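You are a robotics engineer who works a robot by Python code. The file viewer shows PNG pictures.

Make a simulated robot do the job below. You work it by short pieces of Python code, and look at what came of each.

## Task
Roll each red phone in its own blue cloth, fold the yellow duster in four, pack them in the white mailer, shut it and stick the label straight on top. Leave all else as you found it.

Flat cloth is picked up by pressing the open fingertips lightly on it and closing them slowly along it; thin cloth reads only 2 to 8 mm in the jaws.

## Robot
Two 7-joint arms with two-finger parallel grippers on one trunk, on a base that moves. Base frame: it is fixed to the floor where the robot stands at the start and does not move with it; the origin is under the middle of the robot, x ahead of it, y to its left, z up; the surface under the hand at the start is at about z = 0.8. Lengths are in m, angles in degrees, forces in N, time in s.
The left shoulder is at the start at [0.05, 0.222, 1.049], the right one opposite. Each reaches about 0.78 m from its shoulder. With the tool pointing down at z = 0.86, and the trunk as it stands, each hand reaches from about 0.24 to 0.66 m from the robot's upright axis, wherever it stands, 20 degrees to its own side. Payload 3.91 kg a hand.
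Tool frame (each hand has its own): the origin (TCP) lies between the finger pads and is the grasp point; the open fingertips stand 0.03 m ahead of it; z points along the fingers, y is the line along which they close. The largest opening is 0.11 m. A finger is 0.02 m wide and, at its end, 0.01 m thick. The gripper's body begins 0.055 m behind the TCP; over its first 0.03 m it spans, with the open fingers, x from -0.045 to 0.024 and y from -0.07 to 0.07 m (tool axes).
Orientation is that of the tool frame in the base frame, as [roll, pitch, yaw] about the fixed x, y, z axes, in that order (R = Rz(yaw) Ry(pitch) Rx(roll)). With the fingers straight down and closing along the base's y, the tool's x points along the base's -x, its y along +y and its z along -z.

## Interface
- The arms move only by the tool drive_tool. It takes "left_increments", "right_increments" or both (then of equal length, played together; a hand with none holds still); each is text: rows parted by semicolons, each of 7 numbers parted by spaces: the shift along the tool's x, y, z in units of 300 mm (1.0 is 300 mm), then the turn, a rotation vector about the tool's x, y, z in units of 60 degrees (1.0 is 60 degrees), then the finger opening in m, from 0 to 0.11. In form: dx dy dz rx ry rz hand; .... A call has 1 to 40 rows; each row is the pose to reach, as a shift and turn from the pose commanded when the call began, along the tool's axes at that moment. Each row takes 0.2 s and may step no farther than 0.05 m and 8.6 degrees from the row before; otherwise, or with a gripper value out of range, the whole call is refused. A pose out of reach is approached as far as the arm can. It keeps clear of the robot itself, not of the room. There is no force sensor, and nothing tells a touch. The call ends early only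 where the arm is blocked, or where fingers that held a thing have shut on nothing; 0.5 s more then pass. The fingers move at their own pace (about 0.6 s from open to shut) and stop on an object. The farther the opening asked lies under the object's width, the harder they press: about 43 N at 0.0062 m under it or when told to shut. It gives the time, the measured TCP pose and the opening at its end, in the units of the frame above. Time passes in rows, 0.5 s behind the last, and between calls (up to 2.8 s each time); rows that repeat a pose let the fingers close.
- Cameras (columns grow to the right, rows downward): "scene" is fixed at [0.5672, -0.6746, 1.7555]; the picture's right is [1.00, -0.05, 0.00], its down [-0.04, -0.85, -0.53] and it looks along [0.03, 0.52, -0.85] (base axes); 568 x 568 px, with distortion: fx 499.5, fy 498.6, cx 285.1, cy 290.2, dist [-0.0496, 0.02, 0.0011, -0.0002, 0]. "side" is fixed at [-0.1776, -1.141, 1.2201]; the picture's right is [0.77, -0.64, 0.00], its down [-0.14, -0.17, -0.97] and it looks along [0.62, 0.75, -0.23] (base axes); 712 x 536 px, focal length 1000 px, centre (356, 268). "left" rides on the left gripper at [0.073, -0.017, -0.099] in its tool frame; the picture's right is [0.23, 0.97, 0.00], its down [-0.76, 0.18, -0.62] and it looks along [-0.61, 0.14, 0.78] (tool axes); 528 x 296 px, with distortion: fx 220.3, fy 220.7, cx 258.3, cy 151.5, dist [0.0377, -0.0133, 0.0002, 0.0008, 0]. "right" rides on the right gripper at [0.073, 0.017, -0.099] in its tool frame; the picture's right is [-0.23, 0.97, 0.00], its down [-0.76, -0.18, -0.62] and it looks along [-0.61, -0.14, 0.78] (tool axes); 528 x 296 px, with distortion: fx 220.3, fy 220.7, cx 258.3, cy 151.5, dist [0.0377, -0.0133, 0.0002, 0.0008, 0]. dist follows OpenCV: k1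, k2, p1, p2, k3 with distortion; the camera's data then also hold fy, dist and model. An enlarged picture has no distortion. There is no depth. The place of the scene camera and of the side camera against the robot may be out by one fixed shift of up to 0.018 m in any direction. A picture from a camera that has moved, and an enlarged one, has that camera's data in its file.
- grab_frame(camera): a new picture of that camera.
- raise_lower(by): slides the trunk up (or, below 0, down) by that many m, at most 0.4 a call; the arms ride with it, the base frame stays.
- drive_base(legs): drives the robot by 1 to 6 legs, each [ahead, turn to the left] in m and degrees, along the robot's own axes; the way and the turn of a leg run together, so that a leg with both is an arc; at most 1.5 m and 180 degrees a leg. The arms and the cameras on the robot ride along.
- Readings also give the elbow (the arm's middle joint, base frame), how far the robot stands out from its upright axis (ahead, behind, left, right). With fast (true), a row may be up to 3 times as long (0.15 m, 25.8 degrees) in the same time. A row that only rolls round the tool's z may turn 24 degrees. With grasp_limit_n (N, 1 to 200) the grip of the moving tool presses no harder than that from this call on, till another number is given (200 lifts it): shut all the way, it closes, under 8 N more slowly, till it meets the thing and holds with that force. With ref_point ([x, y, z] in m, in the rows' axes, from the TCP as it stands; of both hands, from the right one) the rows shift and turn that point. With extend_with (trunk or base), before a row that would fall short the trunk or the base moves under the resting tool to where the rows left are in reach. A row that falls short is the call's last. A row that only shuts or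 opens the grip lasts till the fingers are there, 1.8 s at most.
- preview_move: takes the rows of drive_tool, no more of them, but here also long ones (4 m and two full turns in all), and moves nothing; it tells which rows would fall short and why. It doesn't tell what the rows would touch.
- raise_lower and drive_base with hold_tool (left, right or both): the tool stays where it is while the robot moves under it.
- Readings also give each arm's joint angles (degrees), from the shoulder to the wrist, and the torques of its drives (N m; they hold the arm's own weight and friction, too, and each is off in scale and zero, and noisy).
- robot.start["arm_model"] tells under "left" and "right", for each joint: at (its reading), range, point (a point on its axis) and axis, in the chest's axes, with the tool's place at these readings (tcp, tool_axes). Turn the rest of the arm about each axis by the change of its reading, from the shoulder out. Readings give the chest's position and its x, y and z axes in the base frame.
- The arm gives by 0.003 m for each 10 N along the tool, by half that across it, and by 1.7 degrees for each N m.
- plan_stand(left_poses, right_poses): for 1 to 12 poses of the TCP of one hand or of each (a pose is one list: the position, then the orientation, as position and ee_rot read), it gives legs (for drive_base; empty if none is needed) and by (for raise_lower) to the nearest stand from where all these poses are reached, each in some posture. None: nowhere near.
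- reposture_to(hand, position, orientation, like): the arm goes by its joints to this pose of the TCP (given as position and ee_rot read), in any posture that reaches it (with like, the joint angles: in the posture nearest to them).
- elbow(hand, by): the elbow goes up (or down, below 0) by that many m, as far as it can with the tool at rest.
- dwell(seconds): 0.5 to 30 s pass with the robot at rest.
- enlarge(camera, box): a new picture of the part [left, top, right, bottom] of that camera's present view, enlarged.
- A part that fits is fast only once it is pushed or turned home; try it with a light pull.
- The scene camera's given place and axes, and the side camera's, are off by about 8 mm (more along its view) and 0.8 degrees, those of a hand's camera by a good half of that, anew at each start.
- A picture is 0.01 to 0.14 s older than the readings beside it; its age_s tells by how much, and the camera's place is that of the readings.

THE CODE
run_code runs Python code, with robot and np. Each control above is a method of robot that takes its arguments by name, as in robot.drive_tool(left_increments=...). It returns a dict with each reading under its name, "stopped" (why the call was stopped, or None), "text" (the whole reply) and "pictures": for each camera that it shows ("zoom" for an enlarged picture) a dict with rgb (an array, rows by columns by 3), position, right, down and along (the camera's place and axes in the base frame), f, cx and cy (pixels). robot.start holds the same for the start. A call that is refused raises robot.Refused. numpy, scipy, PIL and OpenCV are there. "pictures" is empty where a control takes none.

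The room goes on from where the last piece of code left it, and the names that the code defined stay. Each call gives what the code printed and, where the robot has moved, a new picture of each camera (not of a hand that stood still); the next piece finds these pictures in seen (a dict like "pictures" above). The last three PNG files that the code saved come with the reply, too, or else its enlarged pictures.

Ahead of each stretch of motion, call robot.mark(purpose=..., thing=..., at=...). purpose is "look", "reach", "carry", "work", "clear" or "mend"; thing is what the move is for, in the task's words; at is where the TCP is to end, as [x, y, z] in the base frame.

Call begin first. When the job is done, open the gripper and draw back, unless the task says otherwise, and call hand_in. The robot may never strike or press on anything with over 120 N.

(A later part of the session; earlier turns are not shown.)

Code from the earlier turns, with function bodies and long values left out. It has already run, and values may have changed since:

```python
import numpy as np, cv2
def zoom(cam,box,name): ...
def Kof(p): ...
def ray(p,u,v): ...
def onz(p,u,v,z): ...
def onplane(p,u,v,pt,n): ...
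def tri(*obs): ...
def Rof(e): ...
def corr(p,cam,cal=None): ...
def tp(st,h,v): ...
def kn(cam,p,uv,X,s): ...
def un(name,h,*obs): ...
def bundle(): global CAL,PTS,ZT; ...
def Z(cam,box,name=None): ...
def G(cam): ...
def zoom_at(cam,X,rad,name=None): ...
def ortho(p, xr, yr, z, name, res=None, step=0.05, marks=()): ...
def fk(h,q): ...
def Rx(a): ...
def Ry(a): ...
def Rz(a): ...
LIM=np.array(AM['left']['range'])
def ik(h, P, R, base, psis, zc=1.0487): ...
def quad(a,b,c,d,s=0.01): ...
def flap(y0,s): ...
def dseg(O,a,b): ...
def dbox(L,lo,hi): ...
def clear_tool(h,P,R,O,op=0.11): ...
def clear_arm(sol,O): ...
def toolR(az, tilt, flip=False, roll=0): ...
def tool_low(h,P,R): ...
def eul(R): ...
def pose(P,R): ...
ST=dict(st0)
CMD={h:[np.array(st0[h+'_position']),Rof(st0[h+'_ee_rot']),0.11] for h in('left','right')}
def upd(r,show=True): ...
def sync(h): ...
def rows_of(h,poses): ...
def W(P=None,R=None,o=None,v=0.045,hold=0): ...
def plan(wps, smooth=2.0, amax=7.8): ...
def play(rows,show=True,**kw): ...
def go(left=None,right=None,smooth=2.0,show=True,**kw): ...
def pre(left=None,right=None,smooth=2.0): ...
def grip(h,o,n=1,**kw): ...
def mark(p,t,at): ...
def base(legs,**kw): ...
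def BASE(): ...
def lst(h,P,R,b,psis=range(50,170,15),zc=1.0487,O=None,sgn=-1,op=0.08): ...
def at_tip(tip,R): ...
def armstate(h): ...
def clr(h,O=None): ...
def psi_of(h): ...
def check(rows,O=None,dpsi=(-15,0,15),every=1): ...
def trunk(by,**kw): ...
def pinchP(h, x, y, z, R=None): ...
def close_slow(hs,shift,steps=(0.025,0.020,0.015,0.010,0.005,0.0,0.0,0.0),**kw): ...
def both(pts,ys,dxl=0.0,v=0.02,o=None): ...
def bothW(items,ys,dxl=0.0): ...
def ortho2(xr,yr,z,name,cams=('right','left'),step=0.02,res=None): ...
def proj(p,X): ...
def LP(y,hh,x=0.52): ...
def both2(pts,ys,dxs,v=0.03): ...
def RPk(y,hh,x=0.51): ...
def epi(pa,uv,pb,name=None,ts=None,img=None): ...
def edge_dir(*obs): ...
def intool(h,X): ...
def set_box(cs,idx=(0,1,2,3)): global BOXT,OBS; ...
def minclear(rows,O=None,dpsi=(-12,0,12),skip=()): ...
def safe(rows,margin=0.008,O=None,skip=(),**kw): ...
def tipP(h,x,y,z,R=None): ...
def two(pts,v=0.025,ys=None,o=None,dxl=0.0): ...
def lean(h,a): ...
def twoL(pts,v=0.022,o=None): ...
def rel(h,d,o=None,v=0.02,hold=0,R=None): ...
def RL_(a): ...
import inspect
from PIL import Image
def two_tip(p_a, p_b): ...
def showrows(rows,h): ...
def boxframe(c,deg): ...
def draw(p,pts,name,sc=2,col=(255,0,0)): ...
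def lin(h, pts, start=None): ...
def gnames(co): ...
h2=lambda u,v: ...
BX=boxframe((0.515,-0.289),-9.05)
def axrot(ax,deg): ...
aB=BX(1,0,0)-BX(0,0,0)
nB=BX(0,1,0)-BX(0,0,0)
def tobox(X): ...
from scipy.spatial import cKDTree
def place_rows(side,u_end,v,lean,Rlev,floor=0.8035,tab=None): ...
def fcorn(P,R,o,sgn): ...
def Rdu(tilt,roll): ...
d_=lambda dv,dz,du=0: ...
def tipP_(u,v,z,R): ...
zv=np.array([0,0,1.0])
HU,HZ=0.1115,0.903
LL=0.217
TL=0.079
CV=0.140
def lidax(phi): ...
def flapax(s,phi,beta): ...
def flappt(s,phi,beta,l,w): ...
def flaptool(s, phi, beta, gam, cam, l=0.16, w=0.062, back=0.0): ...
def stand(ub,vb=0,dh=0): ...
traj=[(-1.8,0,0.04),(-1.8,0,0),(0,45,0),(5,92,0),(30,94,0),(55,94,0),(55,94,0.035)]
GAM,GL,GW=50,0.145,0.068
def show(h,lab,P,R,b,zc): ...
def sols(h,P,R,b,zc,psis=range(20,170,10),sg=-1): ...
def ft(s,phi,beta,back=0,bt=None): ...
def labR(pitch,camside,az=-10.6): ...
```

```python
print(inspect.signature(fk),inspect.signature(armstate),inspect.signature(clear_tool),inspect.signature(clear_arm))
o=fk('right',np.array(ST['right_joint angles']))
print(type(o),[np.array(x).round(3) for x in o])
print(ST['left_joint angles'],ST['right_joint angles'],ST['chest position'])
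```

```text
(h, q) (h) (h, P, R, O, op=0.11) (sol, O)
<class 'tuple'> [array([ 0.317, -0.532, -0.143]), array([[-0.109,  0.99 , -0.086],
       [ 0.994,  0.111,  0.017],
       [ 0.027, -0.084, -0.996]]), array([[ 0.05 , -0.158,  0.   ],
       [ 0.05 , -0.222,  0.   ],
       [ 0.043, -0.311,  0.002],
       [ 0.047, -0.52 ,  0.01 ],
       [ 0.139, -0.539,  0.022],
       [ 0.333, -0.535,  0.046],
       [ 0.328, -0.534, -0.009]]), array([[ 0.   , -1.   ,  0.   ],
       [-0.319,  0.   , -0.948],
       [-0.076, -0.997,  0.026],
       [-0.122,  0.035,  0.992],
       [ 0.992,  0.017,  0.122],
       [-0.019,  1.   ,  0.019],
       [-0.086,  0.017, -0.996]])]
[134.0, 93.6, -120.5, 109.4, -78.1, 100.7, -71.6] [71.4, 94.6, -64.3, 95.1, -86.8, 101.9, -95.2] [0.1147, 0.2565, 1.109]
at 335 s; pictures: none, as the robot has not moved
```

```python
def setlid(phi,bl,br,bt,step=0.008):
    # point model of the mailer in frame BX
    pts={}
    el,en=lidax(phi); H=BX(HU,0,HZ)
    g=lambda a,b: np.linspace(a,b,max(2,int(abs(b-a)/step)+1))
    pts['walls']=np.array([BX(u,v,z) for z in g(0.80,0.902) for u,v in [(u,s*v) for u in g(-0.111,0.111) for s in(-1,1) for v in(0.145,0.1535)]+[(s*0.11,v) for v in g(-0.15,0.15) for s in(-1,1)]])
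    pts['lid']=np.array([H+l*el+v*nB for l in g(0,LL) for v in g(-CV,CV)])
    td=np.cos(np.radians(bt))*el+np.sin(np.radians(bt))*en
    pts['tuck']=np.array([H+LL*el+t*td+v*nB for t in g(0,TL) for v in g(-0.135,0.135) if not (t>TL-0.02 and abs(v)>0.115 and np.hypot(t-TL+0.02,abs(v)-0.115)>0.0205)])
    for s,b,nm in ((1,bl,'flapL'),(-1,br,'flapR')):
        pts[nm]=np.array([flappt(s,phi,b,l,w) for w in g(0,0.09) for l in g(np.interp(w,[0,0.015,0.03,0.046,0.09],[0.002,0.005,0.012,0.026,0.093]),0.21-0.031*w/0.09)])
    return pts
LP0=setlid(-1.8,0,0,0)
OBS=np.vstack(list(LP0.values()))
def toworld(b,zc,P,R=None):
    Q=Rz(b[2]); X=np.array(P)@Q.T+np.array([b[0],b[1],zc])
    return X if R is None else (X,Q@R)
def relpose(bfrom,bto,P,R):
    Q=Rz(bto[2]-bfrom[2]); return Q@(P-np.array([bfrom[0],bfrom[1],0]))+np.array([bto[0],bto[1],0]),Q@R
bT=stand(-0.55,0.015); ZC=1.18; b0=BASE()
READY={}
T=cKDTree(OBS)
for h,s_ in (('right',-1),('left',1)):
    P,R=ft(s_,-1.8,0,0.05,36); P=P-0.19*aB
    P,R=relpose(bT,b0,P,R)
    so=sols(h,P,R,b0,ZC,[80,90,100]); q1=so[1][2]; READY[h]=(P,R,q1)
    print(h,P.round(3),np.round(eul(R),1),q1.round(0),'elbow',so[1][3].round(3))
    q0=np.array(ST[h+'_joint angles'])
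    for t in np.linspace(0,1,9):
        p,r_,pts,ax=fk(h,q0+(q1-q0)*t); Pw,Rw=toworld(b0,ZC,p,r_); pw=toworld(b0,ZC,pts)
        c=clear_tool(h,Pw,Rw,OBS,op=0.03)
        print('  ',round(t,2),'tcp',Pw.round(3),'z',Rw[:,2].round(2),'wrist',pw[5].round(2),'elb',pw[3].round(2),'clr',round(min(c.values()),3))
```

```text
right [ 0.572 -0.005  1.11 ] [ 178.1   38.9 -126.7] [ 119.   75. -108.  109.  116.  -61.  -24.] elbow [ 0.257 -0.247  1.22 ]
   0.0 tcp [ 0.437 -0.272  1.037] z [-0.09  0.02 -1.  ] wrist [ 0.45 -0.28  1.23] elb [ 0.17 -0.26  1.19] clr 0.107
   0.12 tcp [ 0.506 -0.166  1.061] z [ 0.22  0.47 -0.85] wrist [ 0.47 -0.26  1.22] elb [ 0.18 -0.26  1.19] clr 0.079
   0.25 tcp [ 0.558 -0.087  1.135] z [ 0.43  0.78 -0.46] wrist [ 0.48 -0.24  1.22] elb [ 0.19 -0.26  1.18] clr 0.055
   0.38 tcp [ 0.599 -0.061  1.219] z [ 0.6   0.8  -0.03] wrist [ 0.49 -0.21  1.22] elb [ 0.2  -0.26  1.18] clr 0.045
   0.5 tcp [ 0.64  -0.076  1.269] z [0.77 0.61 0.21] wrist [ 0.49 -0.19  1.23] elb [ 0.22 -0.26  1.19] clr 0.04
   0.62 tcp [ 0.674 -0.098  1.263] z [0.92 0.37 0.15] wrist [ 0.5  -0.17  1.23] elb [ 0.23 -0.26  1.19] clr 0.024
   0.75 tcp [ 0.684 -0.094  1.211] z [ 0.95  0.27 -0.16] wrist [ 0.5  -0.15  1.24] elb [ 0.24 -0.25  1.2 ] clr 0.034
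   0.88 tcp [ 0.651 -0.058  1.147] z [ 0.76  0.35 -0.54] wrist [ 0.51 -0.12  1.25] elb [ 0.25 -0.25  1.21] clr 0.043
   1.0 tcp [ 0.572 -0.005  1.11 ] z [ 0.35  0.52 -0.78] wrist [ 0.51 -0.1   1.26] elb [ 0.26 -0.25  1.22] clr 0.078
left [0.567 0.498 1.11 ] [-178.1   38.9  127.7] [ 114.   72. -103.  111.  113.  -60.  -17.] elbow [0.263 0.758 1.221]
   0.0 tcp [0.441 0.686 1.053] z [-0.   -0.17 -0.98] wrist [0.44 0.72 1.24] elb [0.17 0.78 1.17] clr 0.713
   0.12 tcp [0.479 0.592 1.097] z [ 0.16 -0.6  -0.78] wrist [0.45 0.71 1.25] elb [0.18 0.78 1.18] clr 0.667
   0.25 tcp [0.511 0.527 1.174] z [ 0.29 -0.87 -0.4 ] wrist [0.46 0.69 1.25] elb [0.19 0.78 1.19] clr 0.6
   0.38 tcp [0.55  0.508 1.253] z [ 0.45 -0.89 -0.01] wrist [0.47 0.68 1.25] elb [0.2  0.78 1.2 ] clr 0.588
   0.5 tcp [0.598 0.525 1.298] z [ 0.66 -0.72  0.22] wrist [0.47 0.66 1.26] elb [0.21 0.77 1.2 ] clr 0.618
   0.62 tcp [0.642 0.552 1.289] z [ 0.85 -0.5   0.16] wrist [0.48 0.65 1.26] elb [0.22 0.77 1.21] clr 0.635
   0.75 tcp [0.662 0.561 1.233] z [ 0.92 -0.36 -0.14] wrist [0.49 0.63 1.26] elb [0.24 0.77 1.22] clr 0.623
   0.88 tcp [0.638 0.539 1.16 ] z [ 0.76 -0.39 -0.52] wrist [0.49 0.61 1.26] elb [0.25 0.76 1.22] clr 0.585
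   1.0 tcp [0.567 0.497 1.11 ] z [ 0.36 -0.52 -0.78] wrist [0.5  0.6  1.26] elb [0.26 0.76 1.22] clr 0.548
at 335 s; pictures: none, as the robot has not moved
```

```python
l=G('left')
im=(255*(l['rgb']/255.)**0.45).astype(np.uint8)
Image.fromarray(im).resize((1056,592),Image.LANCZOS).save('z1.png')
for nm,uv,z in [('hub',(455,142),0.1),('castor',(472,88),0.03),('castor2',(410,115),0.03),('seat',(490,170),0.47),('seat2',(527,130),0.47),('topright',(527,0),0.0),('right',(527,80),0.0),('topright1',(527,0),0.9)]:
    print(nm,onz(l,*uv,z).round(2))
```

```text
hub [-0.68  0.91  0.1 ]
castor [-0.65  0.65  0.03]
castor2 [-0.43  0.84  0.03]
seat [-0.45  0.87  0.47]
seat2 [-0.45  0.72  0.47]
topright [-0.66  0.29  0.  ]
right [-0.92  0.56  0.  ]
topright1 [0.26 0.57 0.9 ]
at 335 s; pictures: z1.png
```

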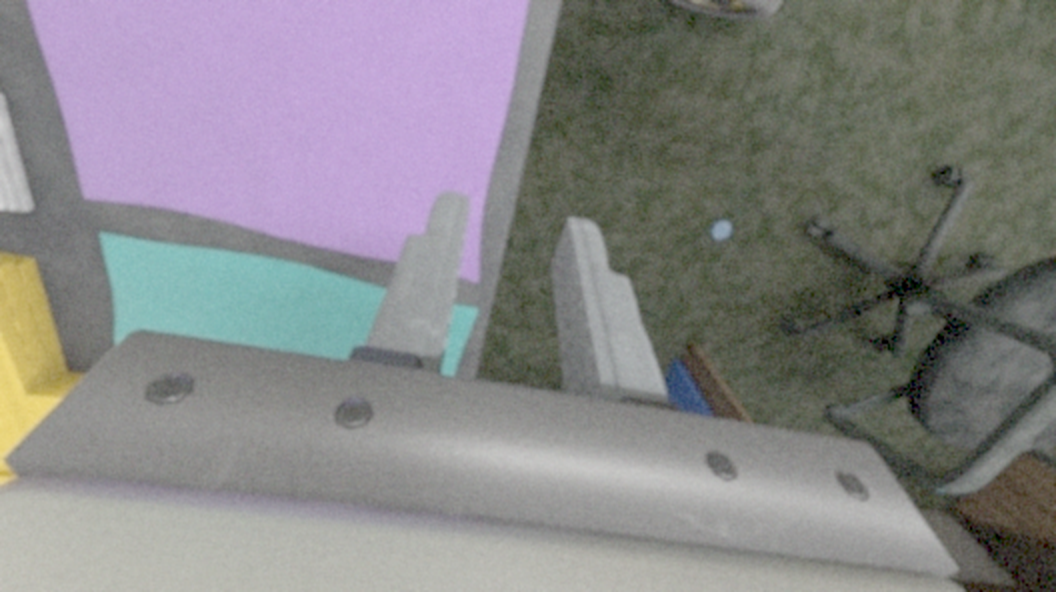

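```python
mark('clear','white mailer',[0.44,-0.06,0.99])
rows=pre(right=[W(np.array([0.44,-0.06,0.99]),toolR(88,0,True),0.03,v=0.045)])
safe(rows)
mark('reach','white mailer',ft(-1,-1.8,0,0.05,36)[0])
trunk(0.07)
b0=BASE(); print(b0,bT,ST['stands out'],ST['right_elbow'],ST['left_elbow'],ST['chest position'])
d=np.array(b0[:2])-np.array(bT[:2]); hd=np.degrees(np.arctan2(d[1],d[0])); print(hd,np.linalg.norm(d))
# clearance of the right arm to the mailer along the drive
q=np.array(ST['right_joint angles']); p,r_,pts,ax=fk('right',q); T=cKDTree(OBS); zc=ST['chest position'][2]
way=[(b0[0],b0[1],a) for a in np.linspace(b0[2],hd,15)]+[(b0[0]-d[0]*t,b0[1]-d[1]*t,hd) for t in np.linspace(0,1,15)]+[(bT[0],bT[1],a) for a in np.linspace(hd,bT[2],15)]
w=[]
for b in way:
    Pw,Rw=toworld(b,zc,p,r_); pw=toworld(b,zc,pts)
    arm=np.vstack([np.linspace(pw[3],pw[5],8)])
    w.append((round(min(clear_tool('right',Pw,Rw,OBS,op=0.03).values()),3),round(T.query(arm)[0].min()-0.065,3)))
print(min(x[0] for x in w),min(x[1] for x in w))
```

```text
rows 7 every row is in reach
min clearance (0.036, 'right', 0, 'fing')
right n 7 at [0.4393, -0.0599, 0.9903] err mm [-0.7  0.1  0.3] deg 0.2 op 0.0304 elb [0.24, -0.2541, 1.105] q [78.6, 79.7, -62.0, 127.0, -81.4, 104.7, -39.8] zc 1.1095
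None [0.1148, 0.2566, 1.1801]
(0.1157, 0.2572, 0.5) (np.float64(-0.0257938524469751), np.float64(-0.18767374893168412), -9.05) [0.39, 0.29, 0.58, 0.58] [0.24, -0.254, 1.175] [0.166, 0.777, 1.17] [0.1148, 0.2566, 1.1801]
72.35652888382963 0.4668331208995538
0.126 0.068
at 338 s; pictures: scene, right, left, side
```

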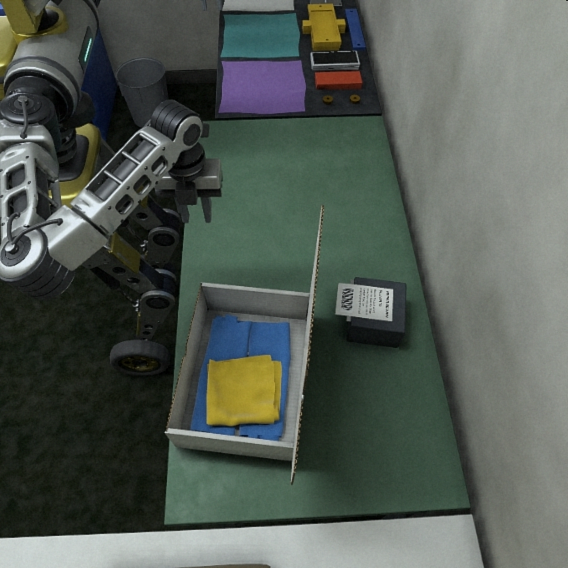

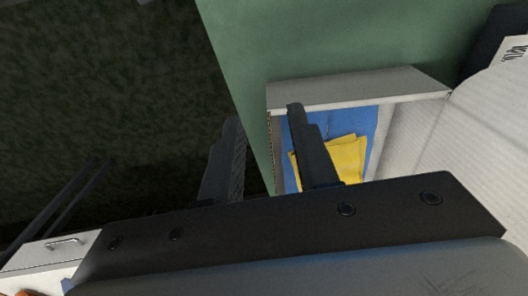

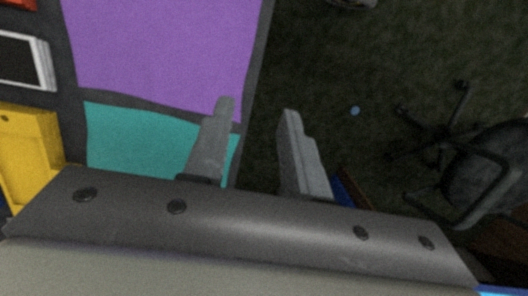

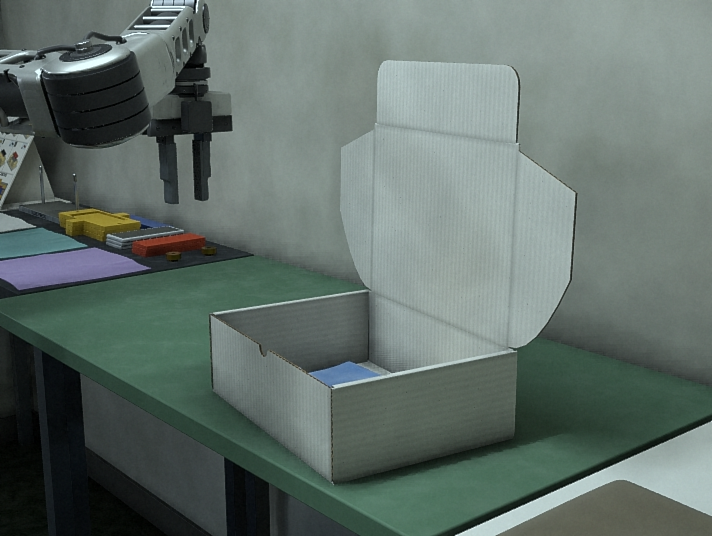

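```python
base([[0,hd-b0[2]],[-np.linalg.norm(d),0],[0,bT[2]-hd]])
print(BASE(),bT,ST['stopped'],ST['right_position'],ST['left_position'],ST['chest position'])
```

```text
t 347.3 stopped None
  left [0.3684, 0.1699, 1.0515] [179.8, -9.9, -100.7] op 0.0306 elb [0.117, 0.312, 1.171] q [136.4, 93.7, -123.0, 109.4, -78.3, 100.6, -71.6]
  right [0.2267, -0.562, 1.0603] [-179.9, 0.0, 76.9] op 0.0304 elb [-0.006, -0.715, 1.175] q [78.4, 79.8, -61.8, 127.0, -81.4, 104.6, -39.5]
[-0.0315, -0.1897, -10.3] [0.39, 0.29, 0.58, 0.58]
(-0.0315, -0.1897, -10.3) (np.float64(-0.0257938524469751), np.float64(-0.18767374893168412), -9.05) None [0.2267, -0.562, 1.0603] [0.3684, 0.1699, 1.0515] [-0.0323, -0.1898, 1.1801]
at 347 s; pictures: scene, right, left, side
```

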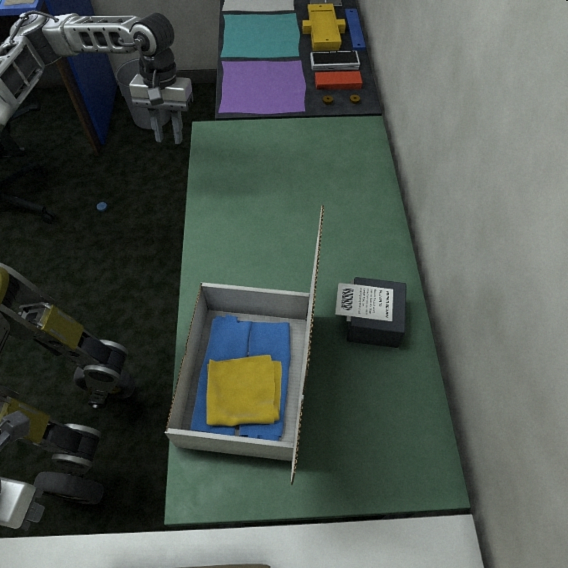

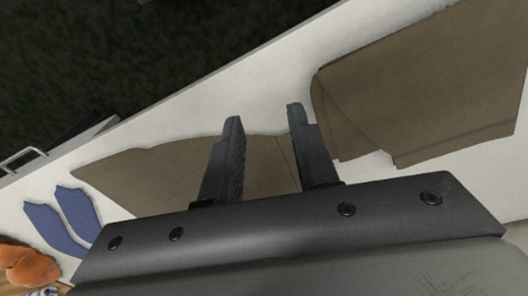

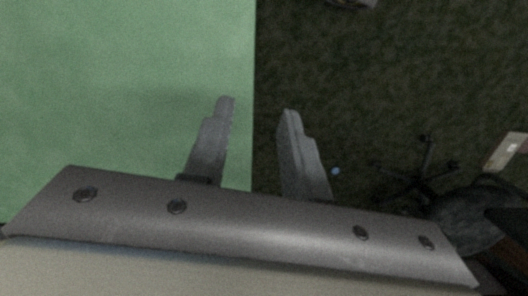

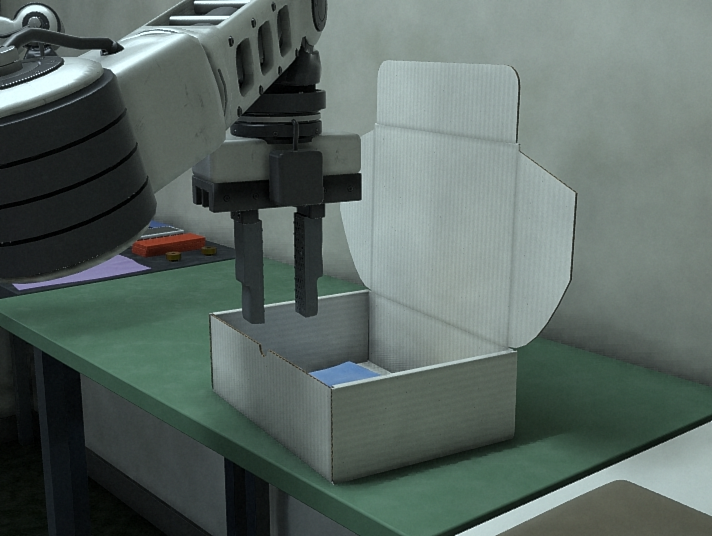

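```python
d=G('side')
P,R,o=CMD['right']
draw(d,list(fcorn(P,R,0.0304,1))+list(fcorn(P,R,0.0304,-1)),'z1.png')
b0=BASE(); ZC=ST['chest position'][2]
for h,s_ in (('right',-1),('left',1)):
    P,R=ft(s_,-1.8,0,0.05,38); P=P-0.20*aB
    so=sols(h,P,R,b0,ZC,[70,80,90]); q1=so[1][2]; READY[h]=(P,R,q1)
    print(h,P.round(3),np.round(eul(R),1),q1.round(0),'elbow',so[1][3].round(3))
    q0=np.array(ST[h+'_joint angles'])
    for t in np.linspace(0,1,9):
        p,r_,pts,ax=fk(h,q0+(q1-q0)*t); Pw,Rw=toworld(b0,ZC,p,r_); pw=toworld(b0,ZC,pts)
        c=clear_tool(h,Pw,Rw,OBS,op=0.03)
        print('  ',round(t,2),'tcp',tobox(Pw).round(3),'z',Rw[:,2].round(2),'wrist',tobox(pw[5]).round(2),'clr',round(min(c.values()),3))
    for phi,beta,bk,bt in [(-1.8,0,0.05,38),(-1.8,0,0,38),(0,48,0,48),(5,92,0,92),(35,92,0,92),(47,92,0.045,92)]: show(h,(phi,beta,bk),*ft(s_,phi,beta,bk,bt),b0,ZC)
```

```text
right [ 0.369 -0.52   1.11 ] [ 178.2   38.9 -138.2] [ 87.  74. -72. 110. 107. -68. -16.] elbow [ 0.028 -0.711  1.182]
   0.0 tcp [-0.241 -0.314  1.061] z [-0. -0. -1.] wrist [-0.24 -0.31  1.25] clr 0.222
   0.12 tcp [-0.24  -0.217  1.091] z [ 0.04  0.53 -0.85] wrist [-0.23 -0.32  1.25] clr 0.194
   0.25 tcp [-0.227 -0.152  1.168] z [ 0.13  0.89 -0.44] wrist [-0.22 -0.32  1.25] clr 0.251
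   0.38 tcp [-0.184 -0.139  1.255] z [0.32 0.95 0.01] wrist [-0.22 -0.33  1.25] clr 0.257
   0.5 tcp [-0.118 -0.172  1.307] z [0.6  0.75 0.28] wrist [-0.21 -0.33  1.25] clr 0.225
   0.62 tcp [-0.053 -0.223  1.299] z [0.86 0.46 0.23] wrist [-0.2  -0.33  1.26] clr 0.182
   0.75 tcp [-0.02  -0.261  1.239] z [ 0.96  0.26 -0.09] wrist [-0.19 -0.34  1.26] clr 0.159
   0.88 tcp [-0.04  -0.267  1.161] z [ 0.82  0.27 -0.5 ] wrist [-0.19 -0.34  1.26] clr 0.145
   1.0 tcp [-0.107 -0.251  1.11 ] z [ 0.45  0.44 -0.78] wrist [-0.18 -0.35  1.26] clr 0.185
    r (-1.8, 0, 0.05) best 42 at psi 90 ok psi (20, 120) [ 99.  36. -92.  46. 121. -70. -45.] dist 0.555
    r (-1.8, 0, 0) best 38 at psi 70 ok psi (20, 120) [ 87.  29. -68.  41. 100. -73. -45.] dist 0.563
    r (0, 48, 0) best 56 at psi 90 ok psi (20, 130) [ 95.  47. -91.  81. 100. -54. -11.] dist 0.473
    r (5, 92, 0) best 40 at psi 100 ok psi (20, 140) [ 102.   37. -102.  103.   54.  -68.   77.] dist 0.394
    r (35, 92, 0) best 20 at psi 20 ok psi (20, 130) [ 10.  15. -28. 123. -23. -61.  38.] dist 0.315
    r (47, 92, 0.045) best 19 at psi 20 ok psi (20, 120) [ -6.  21. -34. 125. -52. -46.  63.] dist 0.307
left [ 0.448 -0.025  1.11 ] [-178.2   38.9  120.1] [ 86.  75. -70. 114. 105. -67. -11.] elbow [0.201 0.282 1.181]
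   0.0 tcp [-0.217  0.431  1.051] z [-0.03 -0.17 -0.98] wrist [-0.22  0.46  1.24] clr 0.297
   0.12 tcp [-0.179  0.337  1.098] z [ 0.07 -0.62 -0.78] wrist [-0.21  0.45  1.25] clr 0.246
   0.25 tcp [-0.147  0.273  1.179] z [ 0.17 -0.9  -0.4 ] wrist [-0.21  0.44  1.25] clr 0.241
   0.38 tcp [-0.112  0.254  1.26 ] z [ 0.32 -0.95  0.01] wrist [-0.2   0.42  1.26] clr 0.229
   0.5 tcp [-0.068  0.272  1.307] z [ 0.55 -0.8   0.24] wrist [-0.19  0.41  1.26] clr 0.22
   0.62 tcp [-0.026  0.3    1.299] z [ 0.78 -0.6   0.19] wrist [-0.19  0.39  1.26] clr 0.206
   0.75 tcp [-0.007  0.31   1.241] z [ 0.87 -0.48 -0.11] wrist [-0.18  0.37  1.26] clr 0.173
   0.88 tcp [-0.033  0.289  1.165] z [ 0.71 -0.49 -0.51] wrist [-0.18  0.36  1.26] clr 0.151
   1.0 tcp [-0.107  0.251  1.11 ] z [ 0.29 -0.56 -0.78] wrist [-0.18  0.35  1.26] clr 0.185
    l (-1.8, 0, 0.05) best 45 at psi 90 ok psi (20, 120) [100.  40. -93.  54. 119. -67. -40.] dist 0.540
    l (-1.8, 0, 0) best 46 at psi 80 ok psi (20, 120) [ 90.  34. -79.  49. 108. -68. -39.] dist 0.550
    l (0, 48, 0) best 56 at psi 90 ok psi (20, 120) [ 95.  49. -91.  85.  97. -53.  -6.] dist 0.460
    l (5, 92, 0) best 39 at psi 100 ok psi (20, 140) [ 102.   37. -101.  105.   54.  -71.   80.] dist 0.390
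    l (35, 92, 0) best 20 at psi 20 ok psi (20, 130) [ 10.  15. -31. 123. -27. -64.  41.] dist 0.313
    l (47, 92, 0.045) best 19 at psi 20 ok psi (20, 120) [ -4.  21. -38. 125. -56. -51.  66.] dist 0.307
at 347 s; pictures: z1.png
```

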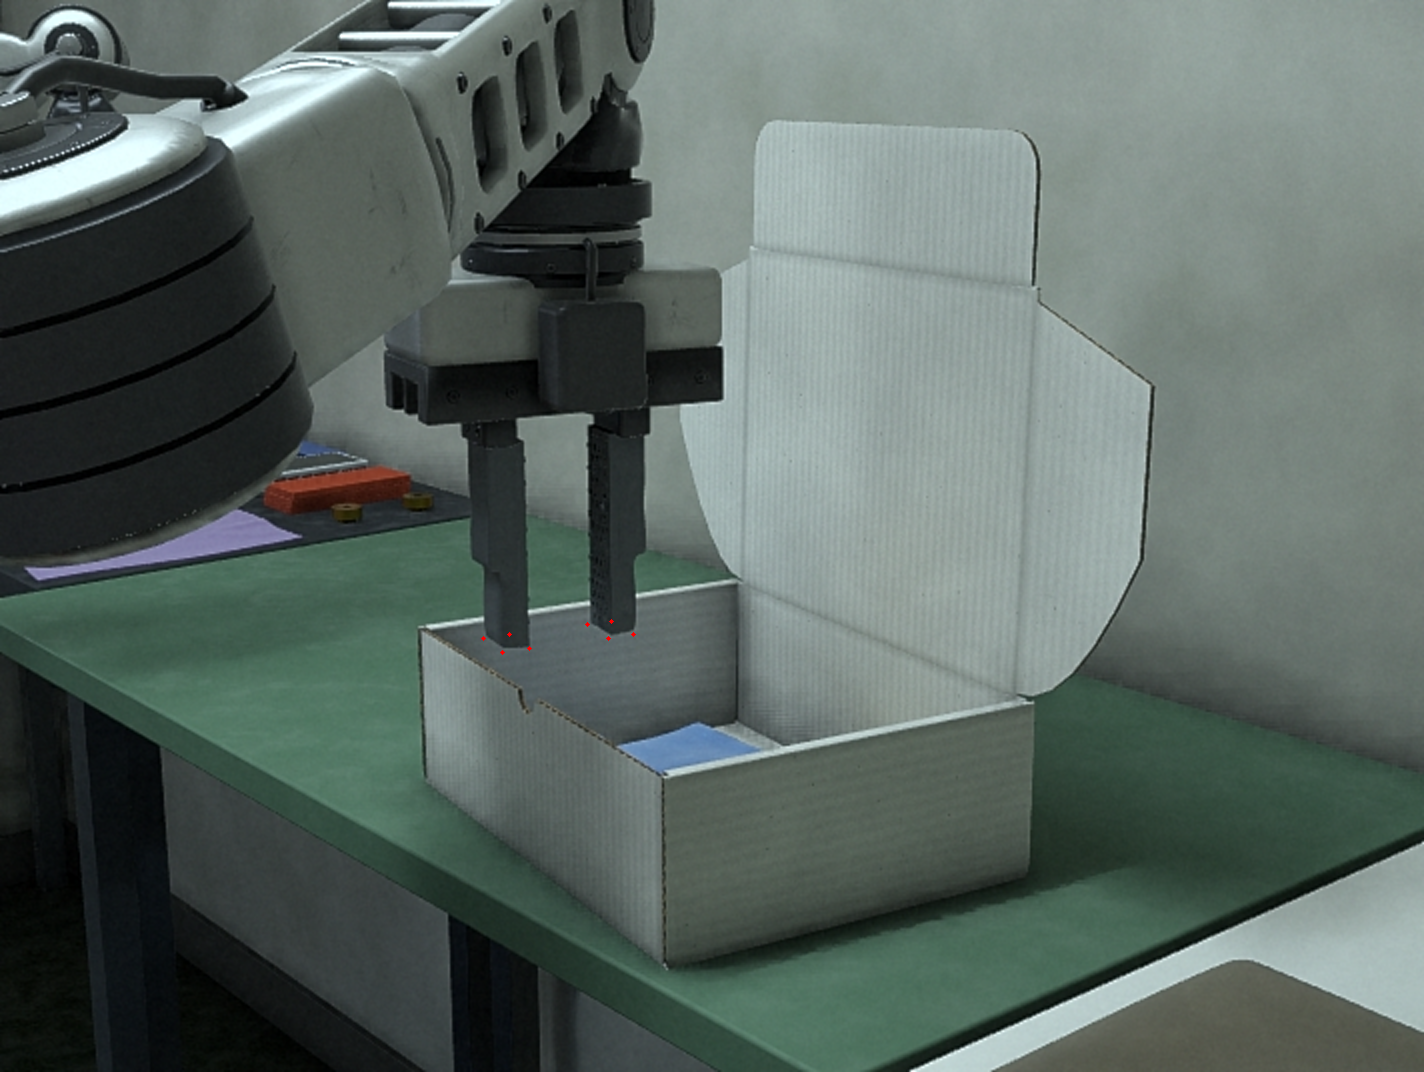

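```python
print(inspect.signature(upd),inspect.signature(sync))
for h in ('right','left'):
    P,R,q1=READY[h]
    mark('reach','white mailer',P)
    res=robot.reposture_to(hand=h,position=[float(x) for x in P],orientation=[float(x) for x in eul(R)],like=[float(x) for x in q1])
    upd(res); print(h,res['stopped'],res['clock'],ST[h+'_position'],ST[h+'_ee_rot'],ST[h+'_joint angles'],ST['chest position'])
```

```text
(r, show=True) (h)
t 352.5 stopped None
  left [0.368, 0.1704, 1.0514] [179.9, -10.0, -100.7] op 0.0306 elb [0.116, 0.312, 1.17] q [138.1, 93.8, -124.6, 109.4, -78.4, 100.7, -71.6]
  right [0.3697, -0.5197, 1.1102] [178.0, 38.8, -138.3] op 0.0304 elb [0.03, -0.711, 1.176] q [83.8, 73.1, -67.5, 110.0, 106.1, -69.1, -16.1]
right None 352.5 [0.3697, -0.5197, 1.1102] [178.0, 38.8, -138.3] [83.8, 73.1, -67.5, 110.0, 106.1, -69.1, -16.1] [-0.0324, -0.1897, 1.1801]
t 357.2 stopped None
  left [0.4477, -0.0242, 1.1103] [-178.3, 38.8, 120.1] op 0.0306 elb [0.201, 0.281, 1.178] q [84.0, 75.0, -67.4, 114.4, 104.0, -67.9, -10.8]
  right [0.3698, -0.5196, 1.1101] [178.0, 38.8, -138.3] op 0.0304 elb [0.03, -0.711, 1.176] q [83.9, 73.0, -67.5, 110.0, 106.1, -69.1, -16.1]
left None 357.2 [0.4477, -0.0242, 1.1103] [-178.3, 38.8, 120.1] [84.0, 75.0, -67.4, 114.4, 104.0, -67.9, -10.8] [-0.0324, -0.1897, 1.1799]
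at 357 s; pictures: scene, right, left, side
```

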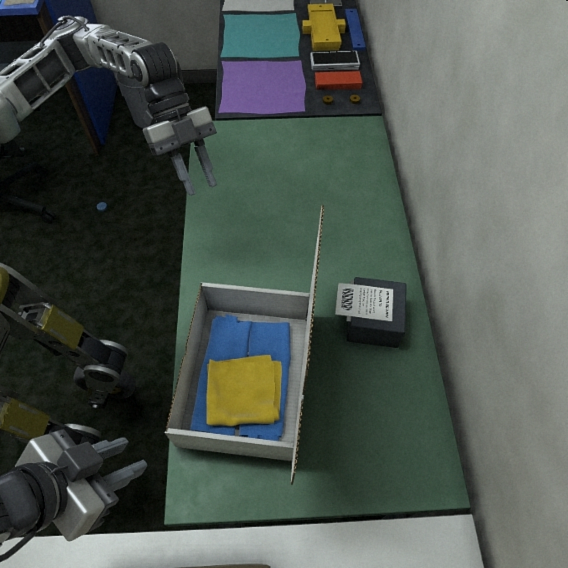

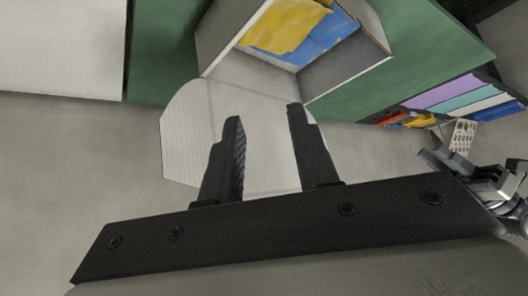

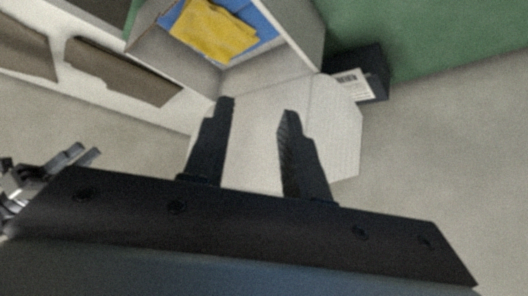

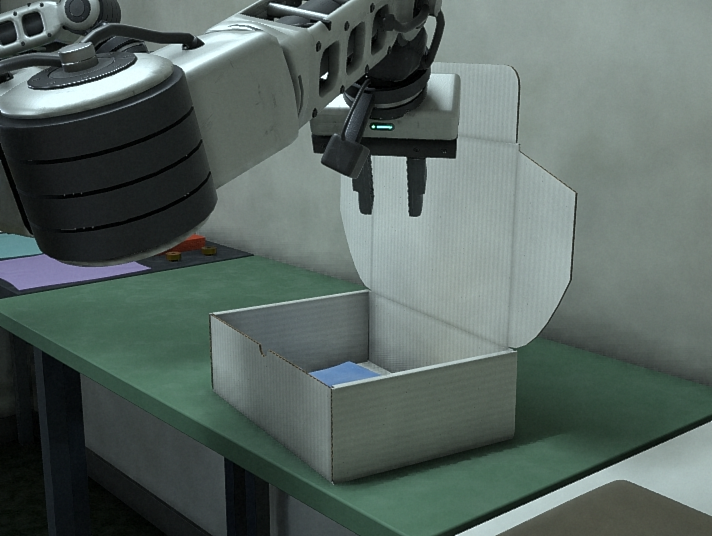

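```python
for h in ('right','left'): CMD[h]=[READY[h][0].copy(),READY[h][1].copy(),0.03]
def outline(phi,bl,br,bt):
    el,en=lidax(phi); H=BX(HU,0,HZ); pts=[]
    for s,b in ((1,bl),(-1,br)):
        poly=[(0.002,0),(0.005,0.015),(0.012,0.03),(0.026,0.046),(0.093,0.089),(0.179,0.09),(0.21,0),(0.002,0)]
        for (l0,w0),(l1,w1) in zip(poly[:-1],poly[1:]):
            for t in np.linspace(0,1,max(1,int(np.hypot(l1-l0,w1-w0)/0.015)),endpoint=False): pts.append(flappt(s,phi,b,l0+(l1-l0)*t,w0+(w1-w0)*t))
    td=np.cos(np.radians(bt))*el+np.sin(np.radians(bt))*en
    for v in np.linspace(-0.14,0.14,15): pts.append(H+LL*el+v*nB)
    for v in np.linspace(-0.115,0.115,13): pts.append(H+LL*el+TL*td+v*nB)
    for t in np.linspace(0,0.059,5):
        for s in(-1,1): pts.append(H+LL*el+t*td+s*0.135*nB)
    for u in np.linspace(-0.111,0.111,12):
        for s in(-1,1): pts.append(BX(u,s*0.1535,0.9015))
    for v in np.linspace(-0.15,0.15,16): pts.append(BX(-0.111,v,0.8995))
    return pts
zr_=Z('right',[130,40,350,210]); zl_=Z('left',[200,40,420,210])
draw(zr_,outline(-1.8,0,0,0),'z1.png'); draw(zl_,outline(-1.8,0,0,0),'z2.png')
```

```text
at 357 s; pictures: z1.png, z2.png
```

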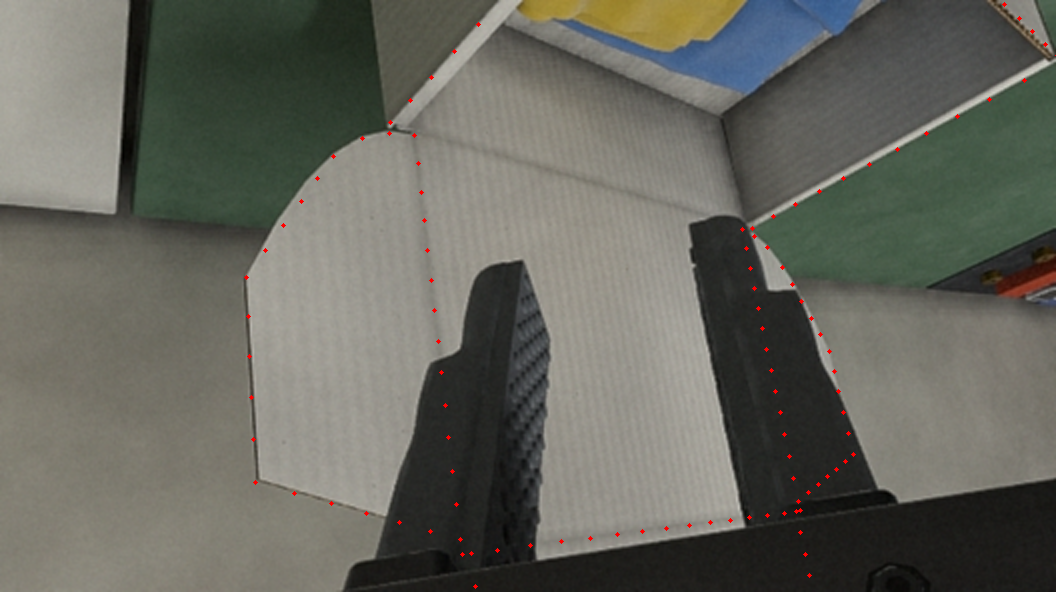

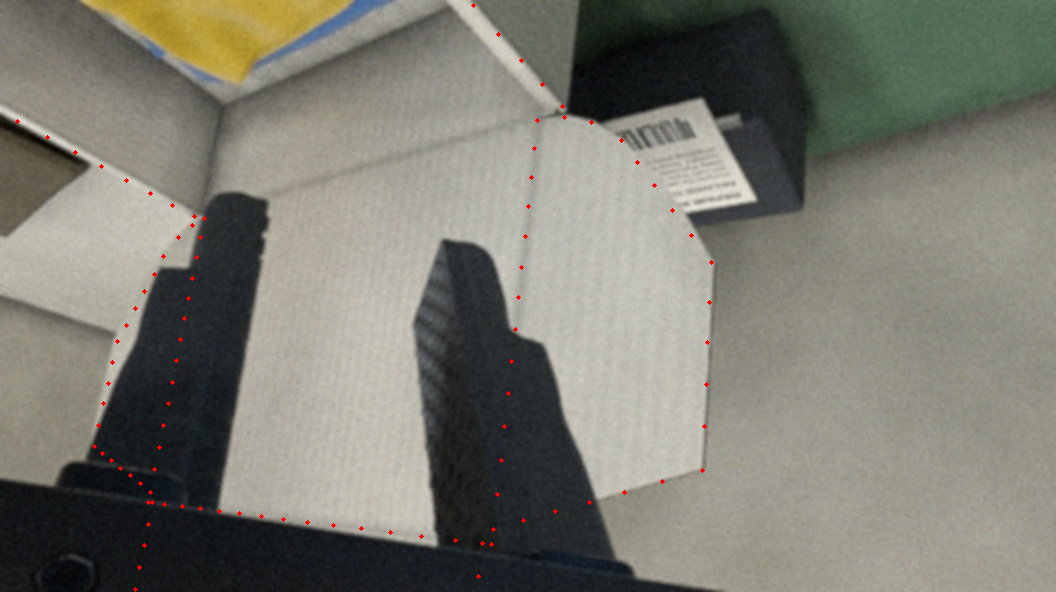

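```python
def bdist(L,lo,hi): return np.linalg.norm(np.maximum(np.maximum(np.array(lo)-L,L-np.array(hi)),0),axis=1).min()
def parts(h,P,R,o,X):
    L=(X-P)@R; sy=-1 if h=='left' else 1; out={}
    for s,nm in((1,'f+'),(-1,'f-')):
        a=sorted([s*o/2,s*(o/2+0.010)]); b=sorted([s*o/2,s*(o/2+0.016)])
        out[nm]=min(bdist(L,(-0.01,a[0],0.003),(0.01,a[1],0.03)),bdist(L,(-0.011,b[0],-0.055),(0.011,b[1],0.006)))
    out['body']=bdist(L,(-0.026,-0.072,-0.105),(0.026,0.072,-0.055))
    out['side']=bdist(L,(-0.058,-0.022,-0.115),(-0.02,0.022,-0.055))
    out['cam']=np.linalg.norm(L-np.array([0.084,0.019*sy,-0.113]),axis=1).min()-0.026
    out['wrist']=min(np.linalg.norm(L-np.array([0,0,z]),axis=1).min()-r for z,r in((-0.125,0.042),(-0.15,0.042),(-0.19,0.055)))
    return out
def fmt(c): return ' '.join('%s %d'%(k,round(v*1000)) for k,v in c.items())
O_=np.vstack(list(setlid(-1.8,0,0,0,0.004).values()))
for h,s_ in (('right',-1),('left',1)):
    for o in (0.05,):
        for du,bk in [(-0.06,0.055),(-0.04,0.055),(-0.02,0.055),(0,0.055),(0.0,0.045),(0,0.035),(0,0.025),(0,0.012),(0,0)]:
            P,R=ft(s_,-1.8,0,bk,38); print(h,du,bk,fmt(parts(h,P+du*aB,R,o,O_)))
```

```text
right -0.06 0.055 f+ 91 f- 51 body 124 side 128 cam 204 wrist 163
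right -0.04 0.055 f+ 71 f- 36 body 116 side 118 cam 188 wrist 150
right -0.02 0.055 f+ 51 f- 25 body 109 side 109 cam 173 wrist 139
right 0 0.055 f+ 32 f- 24 body 101 side 102 cam 159 wrist 130
right 0.0 0.045 f+ 27 f- 19 body 91 side 92 cam 151 wrist 120
right 0 0.035 f+ 23 f- 18 body 81 side 82 cam 143 wrist 110
right 0 0.025 f+ 19 f- 18 body 71 side 73 cam 134 wrist 100
right 0 0.012 f+ 14 f- 18 body 58 side 60 cam 124 wrist 87
right 0 0 f+ 9 f- 18 body 46 side 48 cam 115 wrist 75
left -0.06 0.055 f+ 51 f- 91 body 124 side 128 cam 204 wrist 163
left -0.04 0.055 f+ 36 f- 71 body 116 side 118 cam 188 wrist 150
left -0.02 0.055 f+ 25 f- 51 body 109 side 109 cam 173 wrist 139
left 0 0.055 f+ 24 f- 32 body 101 side 102 cam 159 wrist 130
left 0.0 0.045 f+ 19 f- 27 body 91 side 92 cam 151 wrist 120
left 0 0.035 f+ 18 f- 23 body 81 side 82 cam 143 wrist 110
left 0 0.025 f+ 18 f- 19 body 71 side 73 cam 134 wrist 100
left 0 0.012 f+ 18 f- 14 body 58 side 60 cam 124 wrist 87
left 0 0 f+ 18 f- 9 body 46 side 48 cam 115 wrist 75
at 357 s; pictures: none, as the robot has not moved
```

```python
def flapgrid(s,phi,b): 
    return np.array([flappt(s,phi,b,l,w) for w in np.linspace(0.03,0.09,31) for l in np.linspace(0.11,0.21-0.031*w/0.09,50)])
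def fork(s,phi,beta,bt,slack):
    P,R=ft(s,phi,beta,0,bt); L=(flapgrid(s,phi,beta)-P)@R
    m=(abs(L[:,0])<0.01)&(L[:,2]<0.03); y=L[m,1]
    return P+R[:,1]*(y.min()+y.max())/2,R,y.max()-y.min()+0.003+slack
wp={}
for h,s_ in (('right',-1),('left',1)):
    P0,R_,o_=fork(s_,-1.8,0,38,0)
    print(h,o_,tobox(P0)-tobox(ft(s_,-1.8,0,0,38)[0]))
    wp[h]=[W(ft(s_,-1.8,0,0.054,38)[0]-0.035*aB,R_,0.048,v=0.035),W(ft(s_,-1.8,0,0.036,38)[0]-0.003*aB,R_,0.048,v=0.018),W(P0,R_,0.048,v=0.012)]
rows=pre(left=wp['left'],right=wp['right'],smooth=1.2)
for h in rows: print(h,min((min(parts(h,P,R,o,O_).values()),i) for i,(P,R,o) in enumerate(rows[h])))
```

```text
right 0.023932490161072417 [-0.0024  0.0019  0.0001]
left 0.023932490161072455 [-0.0024 -0.0019  0.0001]
rows 12 every row is in reach
left (np.float64(0.010652478492555705), 11)
right (np.float64(0.010652478492555873), 11)
at 357 s; pictures: scene, side
```

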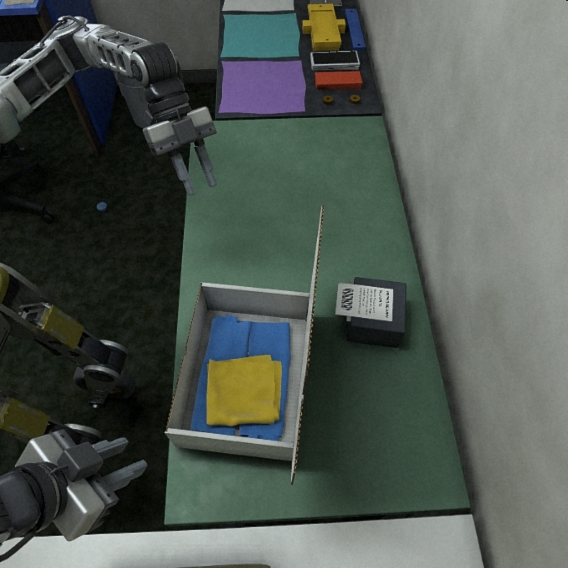

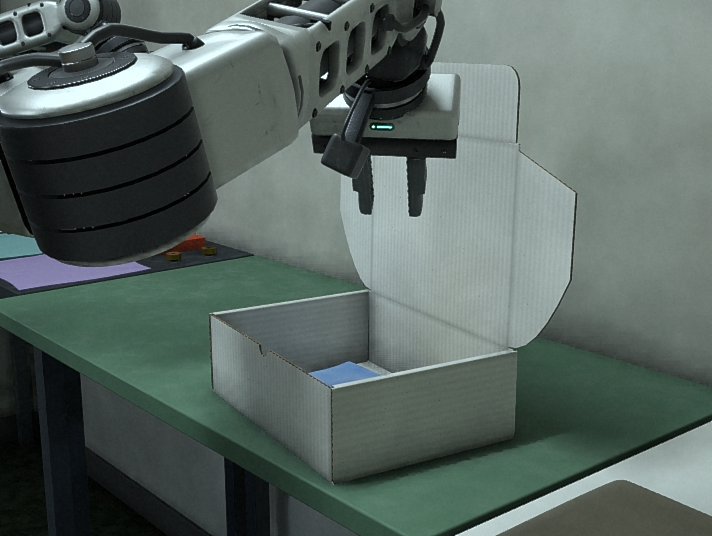

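```python
mark('reach','white mailer',rows['right'][-1][0])
play(rows,grasp_limit_n=15)
zr_=Z('right',[150,40,370,210]); zl_=Z('left',[150,30,370,200])
draw(zr_,outline(-1.8,0,0,0),'z1.png'); draw(zl_,outline(-1.8,0,0,0),'z2.png')
```

```text
left n 12 at [0.6573, -0.0849, 1.0711] err mm [-0.1  0.5 -0.1] deg 0.2 op 0.0486 elb [0.337, 0.12, 1.165] q [85.1, 33.5, -68.1, 49.9, 98.7, -71.3, -37.8] zc 1.1801
right n 12 at [0.5875, -0.5258, 1.071] err mm [ 0.4  0.9 -0.2] deg 0.2 op 0.0484 elb [0.219, -0.592, 1.173] q [86.9, 29.1, -69.6, 41.7, 101.2, -72.6, -44.0] zc 1.1801
at 360 s; pictures: scene, right, left, side, z1.png, z2.png
```

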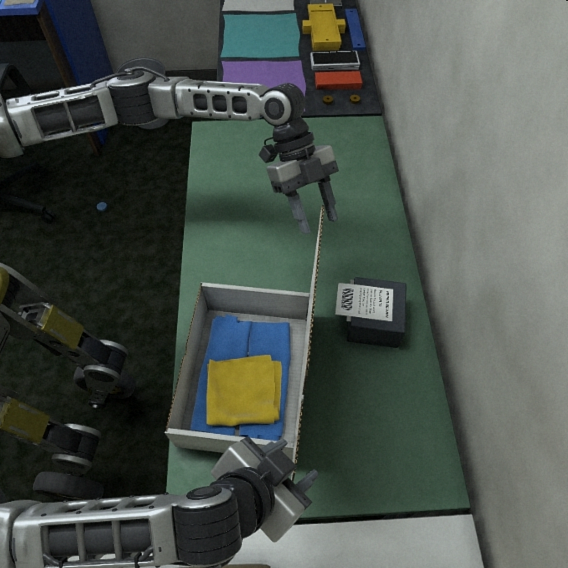

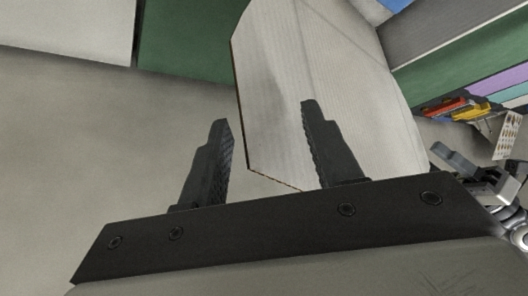

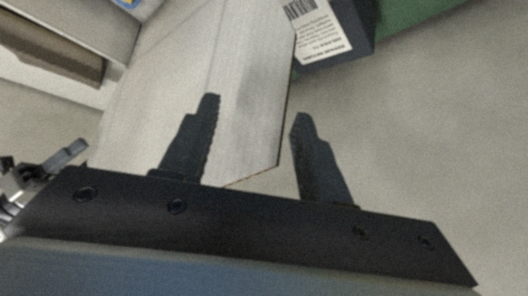

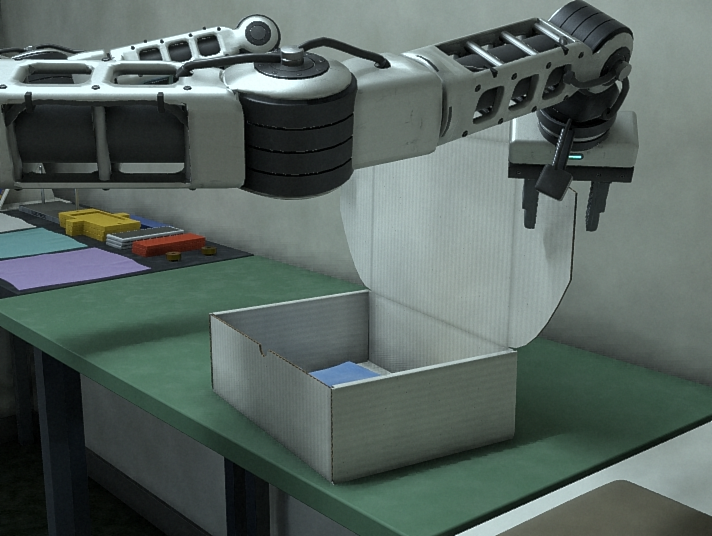

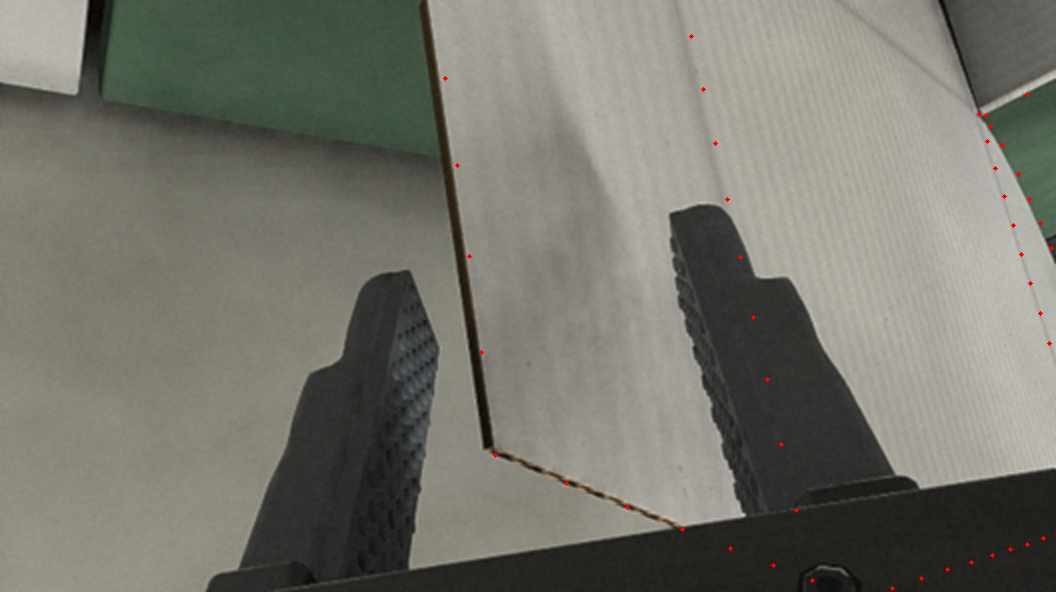

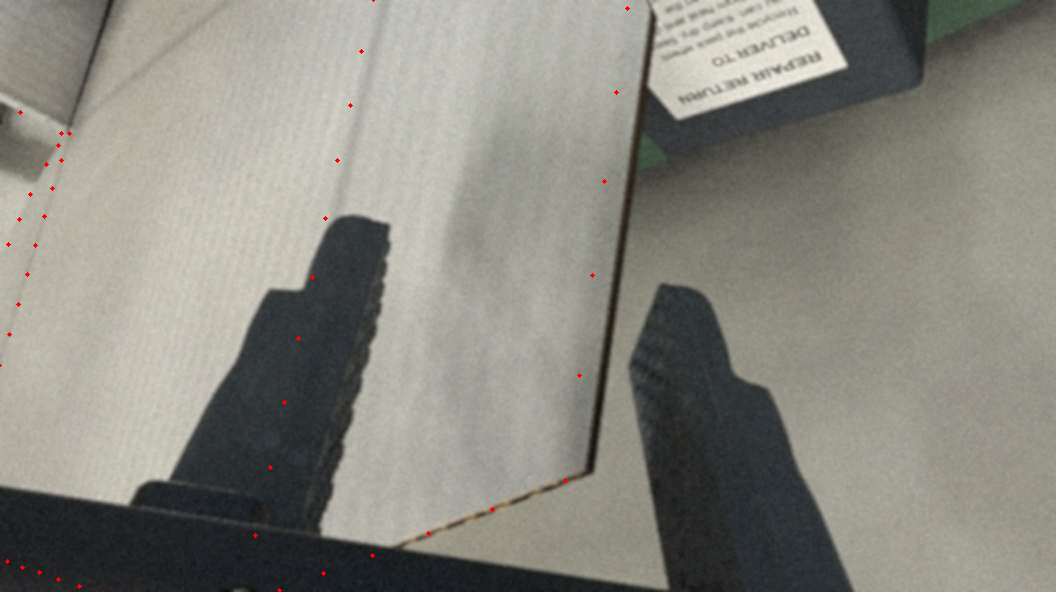

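```python
rr={}
for h,s_ in (('right',-1),('left',1)):
    L_=[]
    for beta,bt,sl in [(0,38,0.012),(3,38,0.006),(10,39,0.005),(18,40,0.004),(26,42,0.004),(34,44,0.003),(42,46,0.002)]:
        P,R,o=fork(s_,-1.8+beta/48*1.3,beta,bt,sl); L_.append((P,R,o))
    P,R=ft(s_,-0.5,48); L_+=[(P,R,0.0)]*3
    rr[h]=[(P+(0.0015*aB if h=='left' else 0),R,o) for P,R,o in L_]
print([round(x[2],4) for x in rr['right']])
print(robot.preview_move(left_increments=rows_of('left',rr['left']),right_increments=rows_of('right',rr['right']))['text'][:300])
mark('work','white mailer',rr['right'][-1][0])
play(rr,grasp_limit_n=15)
zr_=Z('right',[150,40,370,210]); zl_=Z('left',[150,30,370,200])
draw(zr_,outline(-0.5,48,48,0),'z1.png'); draw(zl_,outline(-0.5,48,48,0),'z2.png')
print(ST['left_joint torques'],ST['right_joint torques'])
```

```text
[np.float64(0.0359), np.float64(0.0274), np.float64(0.0225), np.float64(0.0182), np.float64(0.0147), np.float64(0.0109), np.float64(0.007), 0.0, 0.0, 0.0]
every row is in reach
right n 10 at [0.5306, -0.4899, 1.0724] err mm [-0.7  2.6  0.9] deg 0.8 op 0.0148 elb [0.162, -0.651, 1.166] q [85.1, 44.9, -74.8, 79.1, 92.7, -61.8, -11.8] zc 1.1799
left n 10 at [0.5935, -0.1022, 1.0726] err mm [-1.7 -1.3  1.1] deg 0.6 op 0.0164 elb [0.307, 0.181, 1.161] q [83.6, 46.7, -72.9, 83.0, 89.0, -62.1, -6.7] zc 1.1799
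[12.72, 3.09, 6.14, -2.1, -0.58, 0.24, 0.21] [14.07, 2.0, 5.17, -2.37, -1.15, 0.38, 0.3]
at 363 s; pictures: scene, right, left, side, z1.png, z2.png
```

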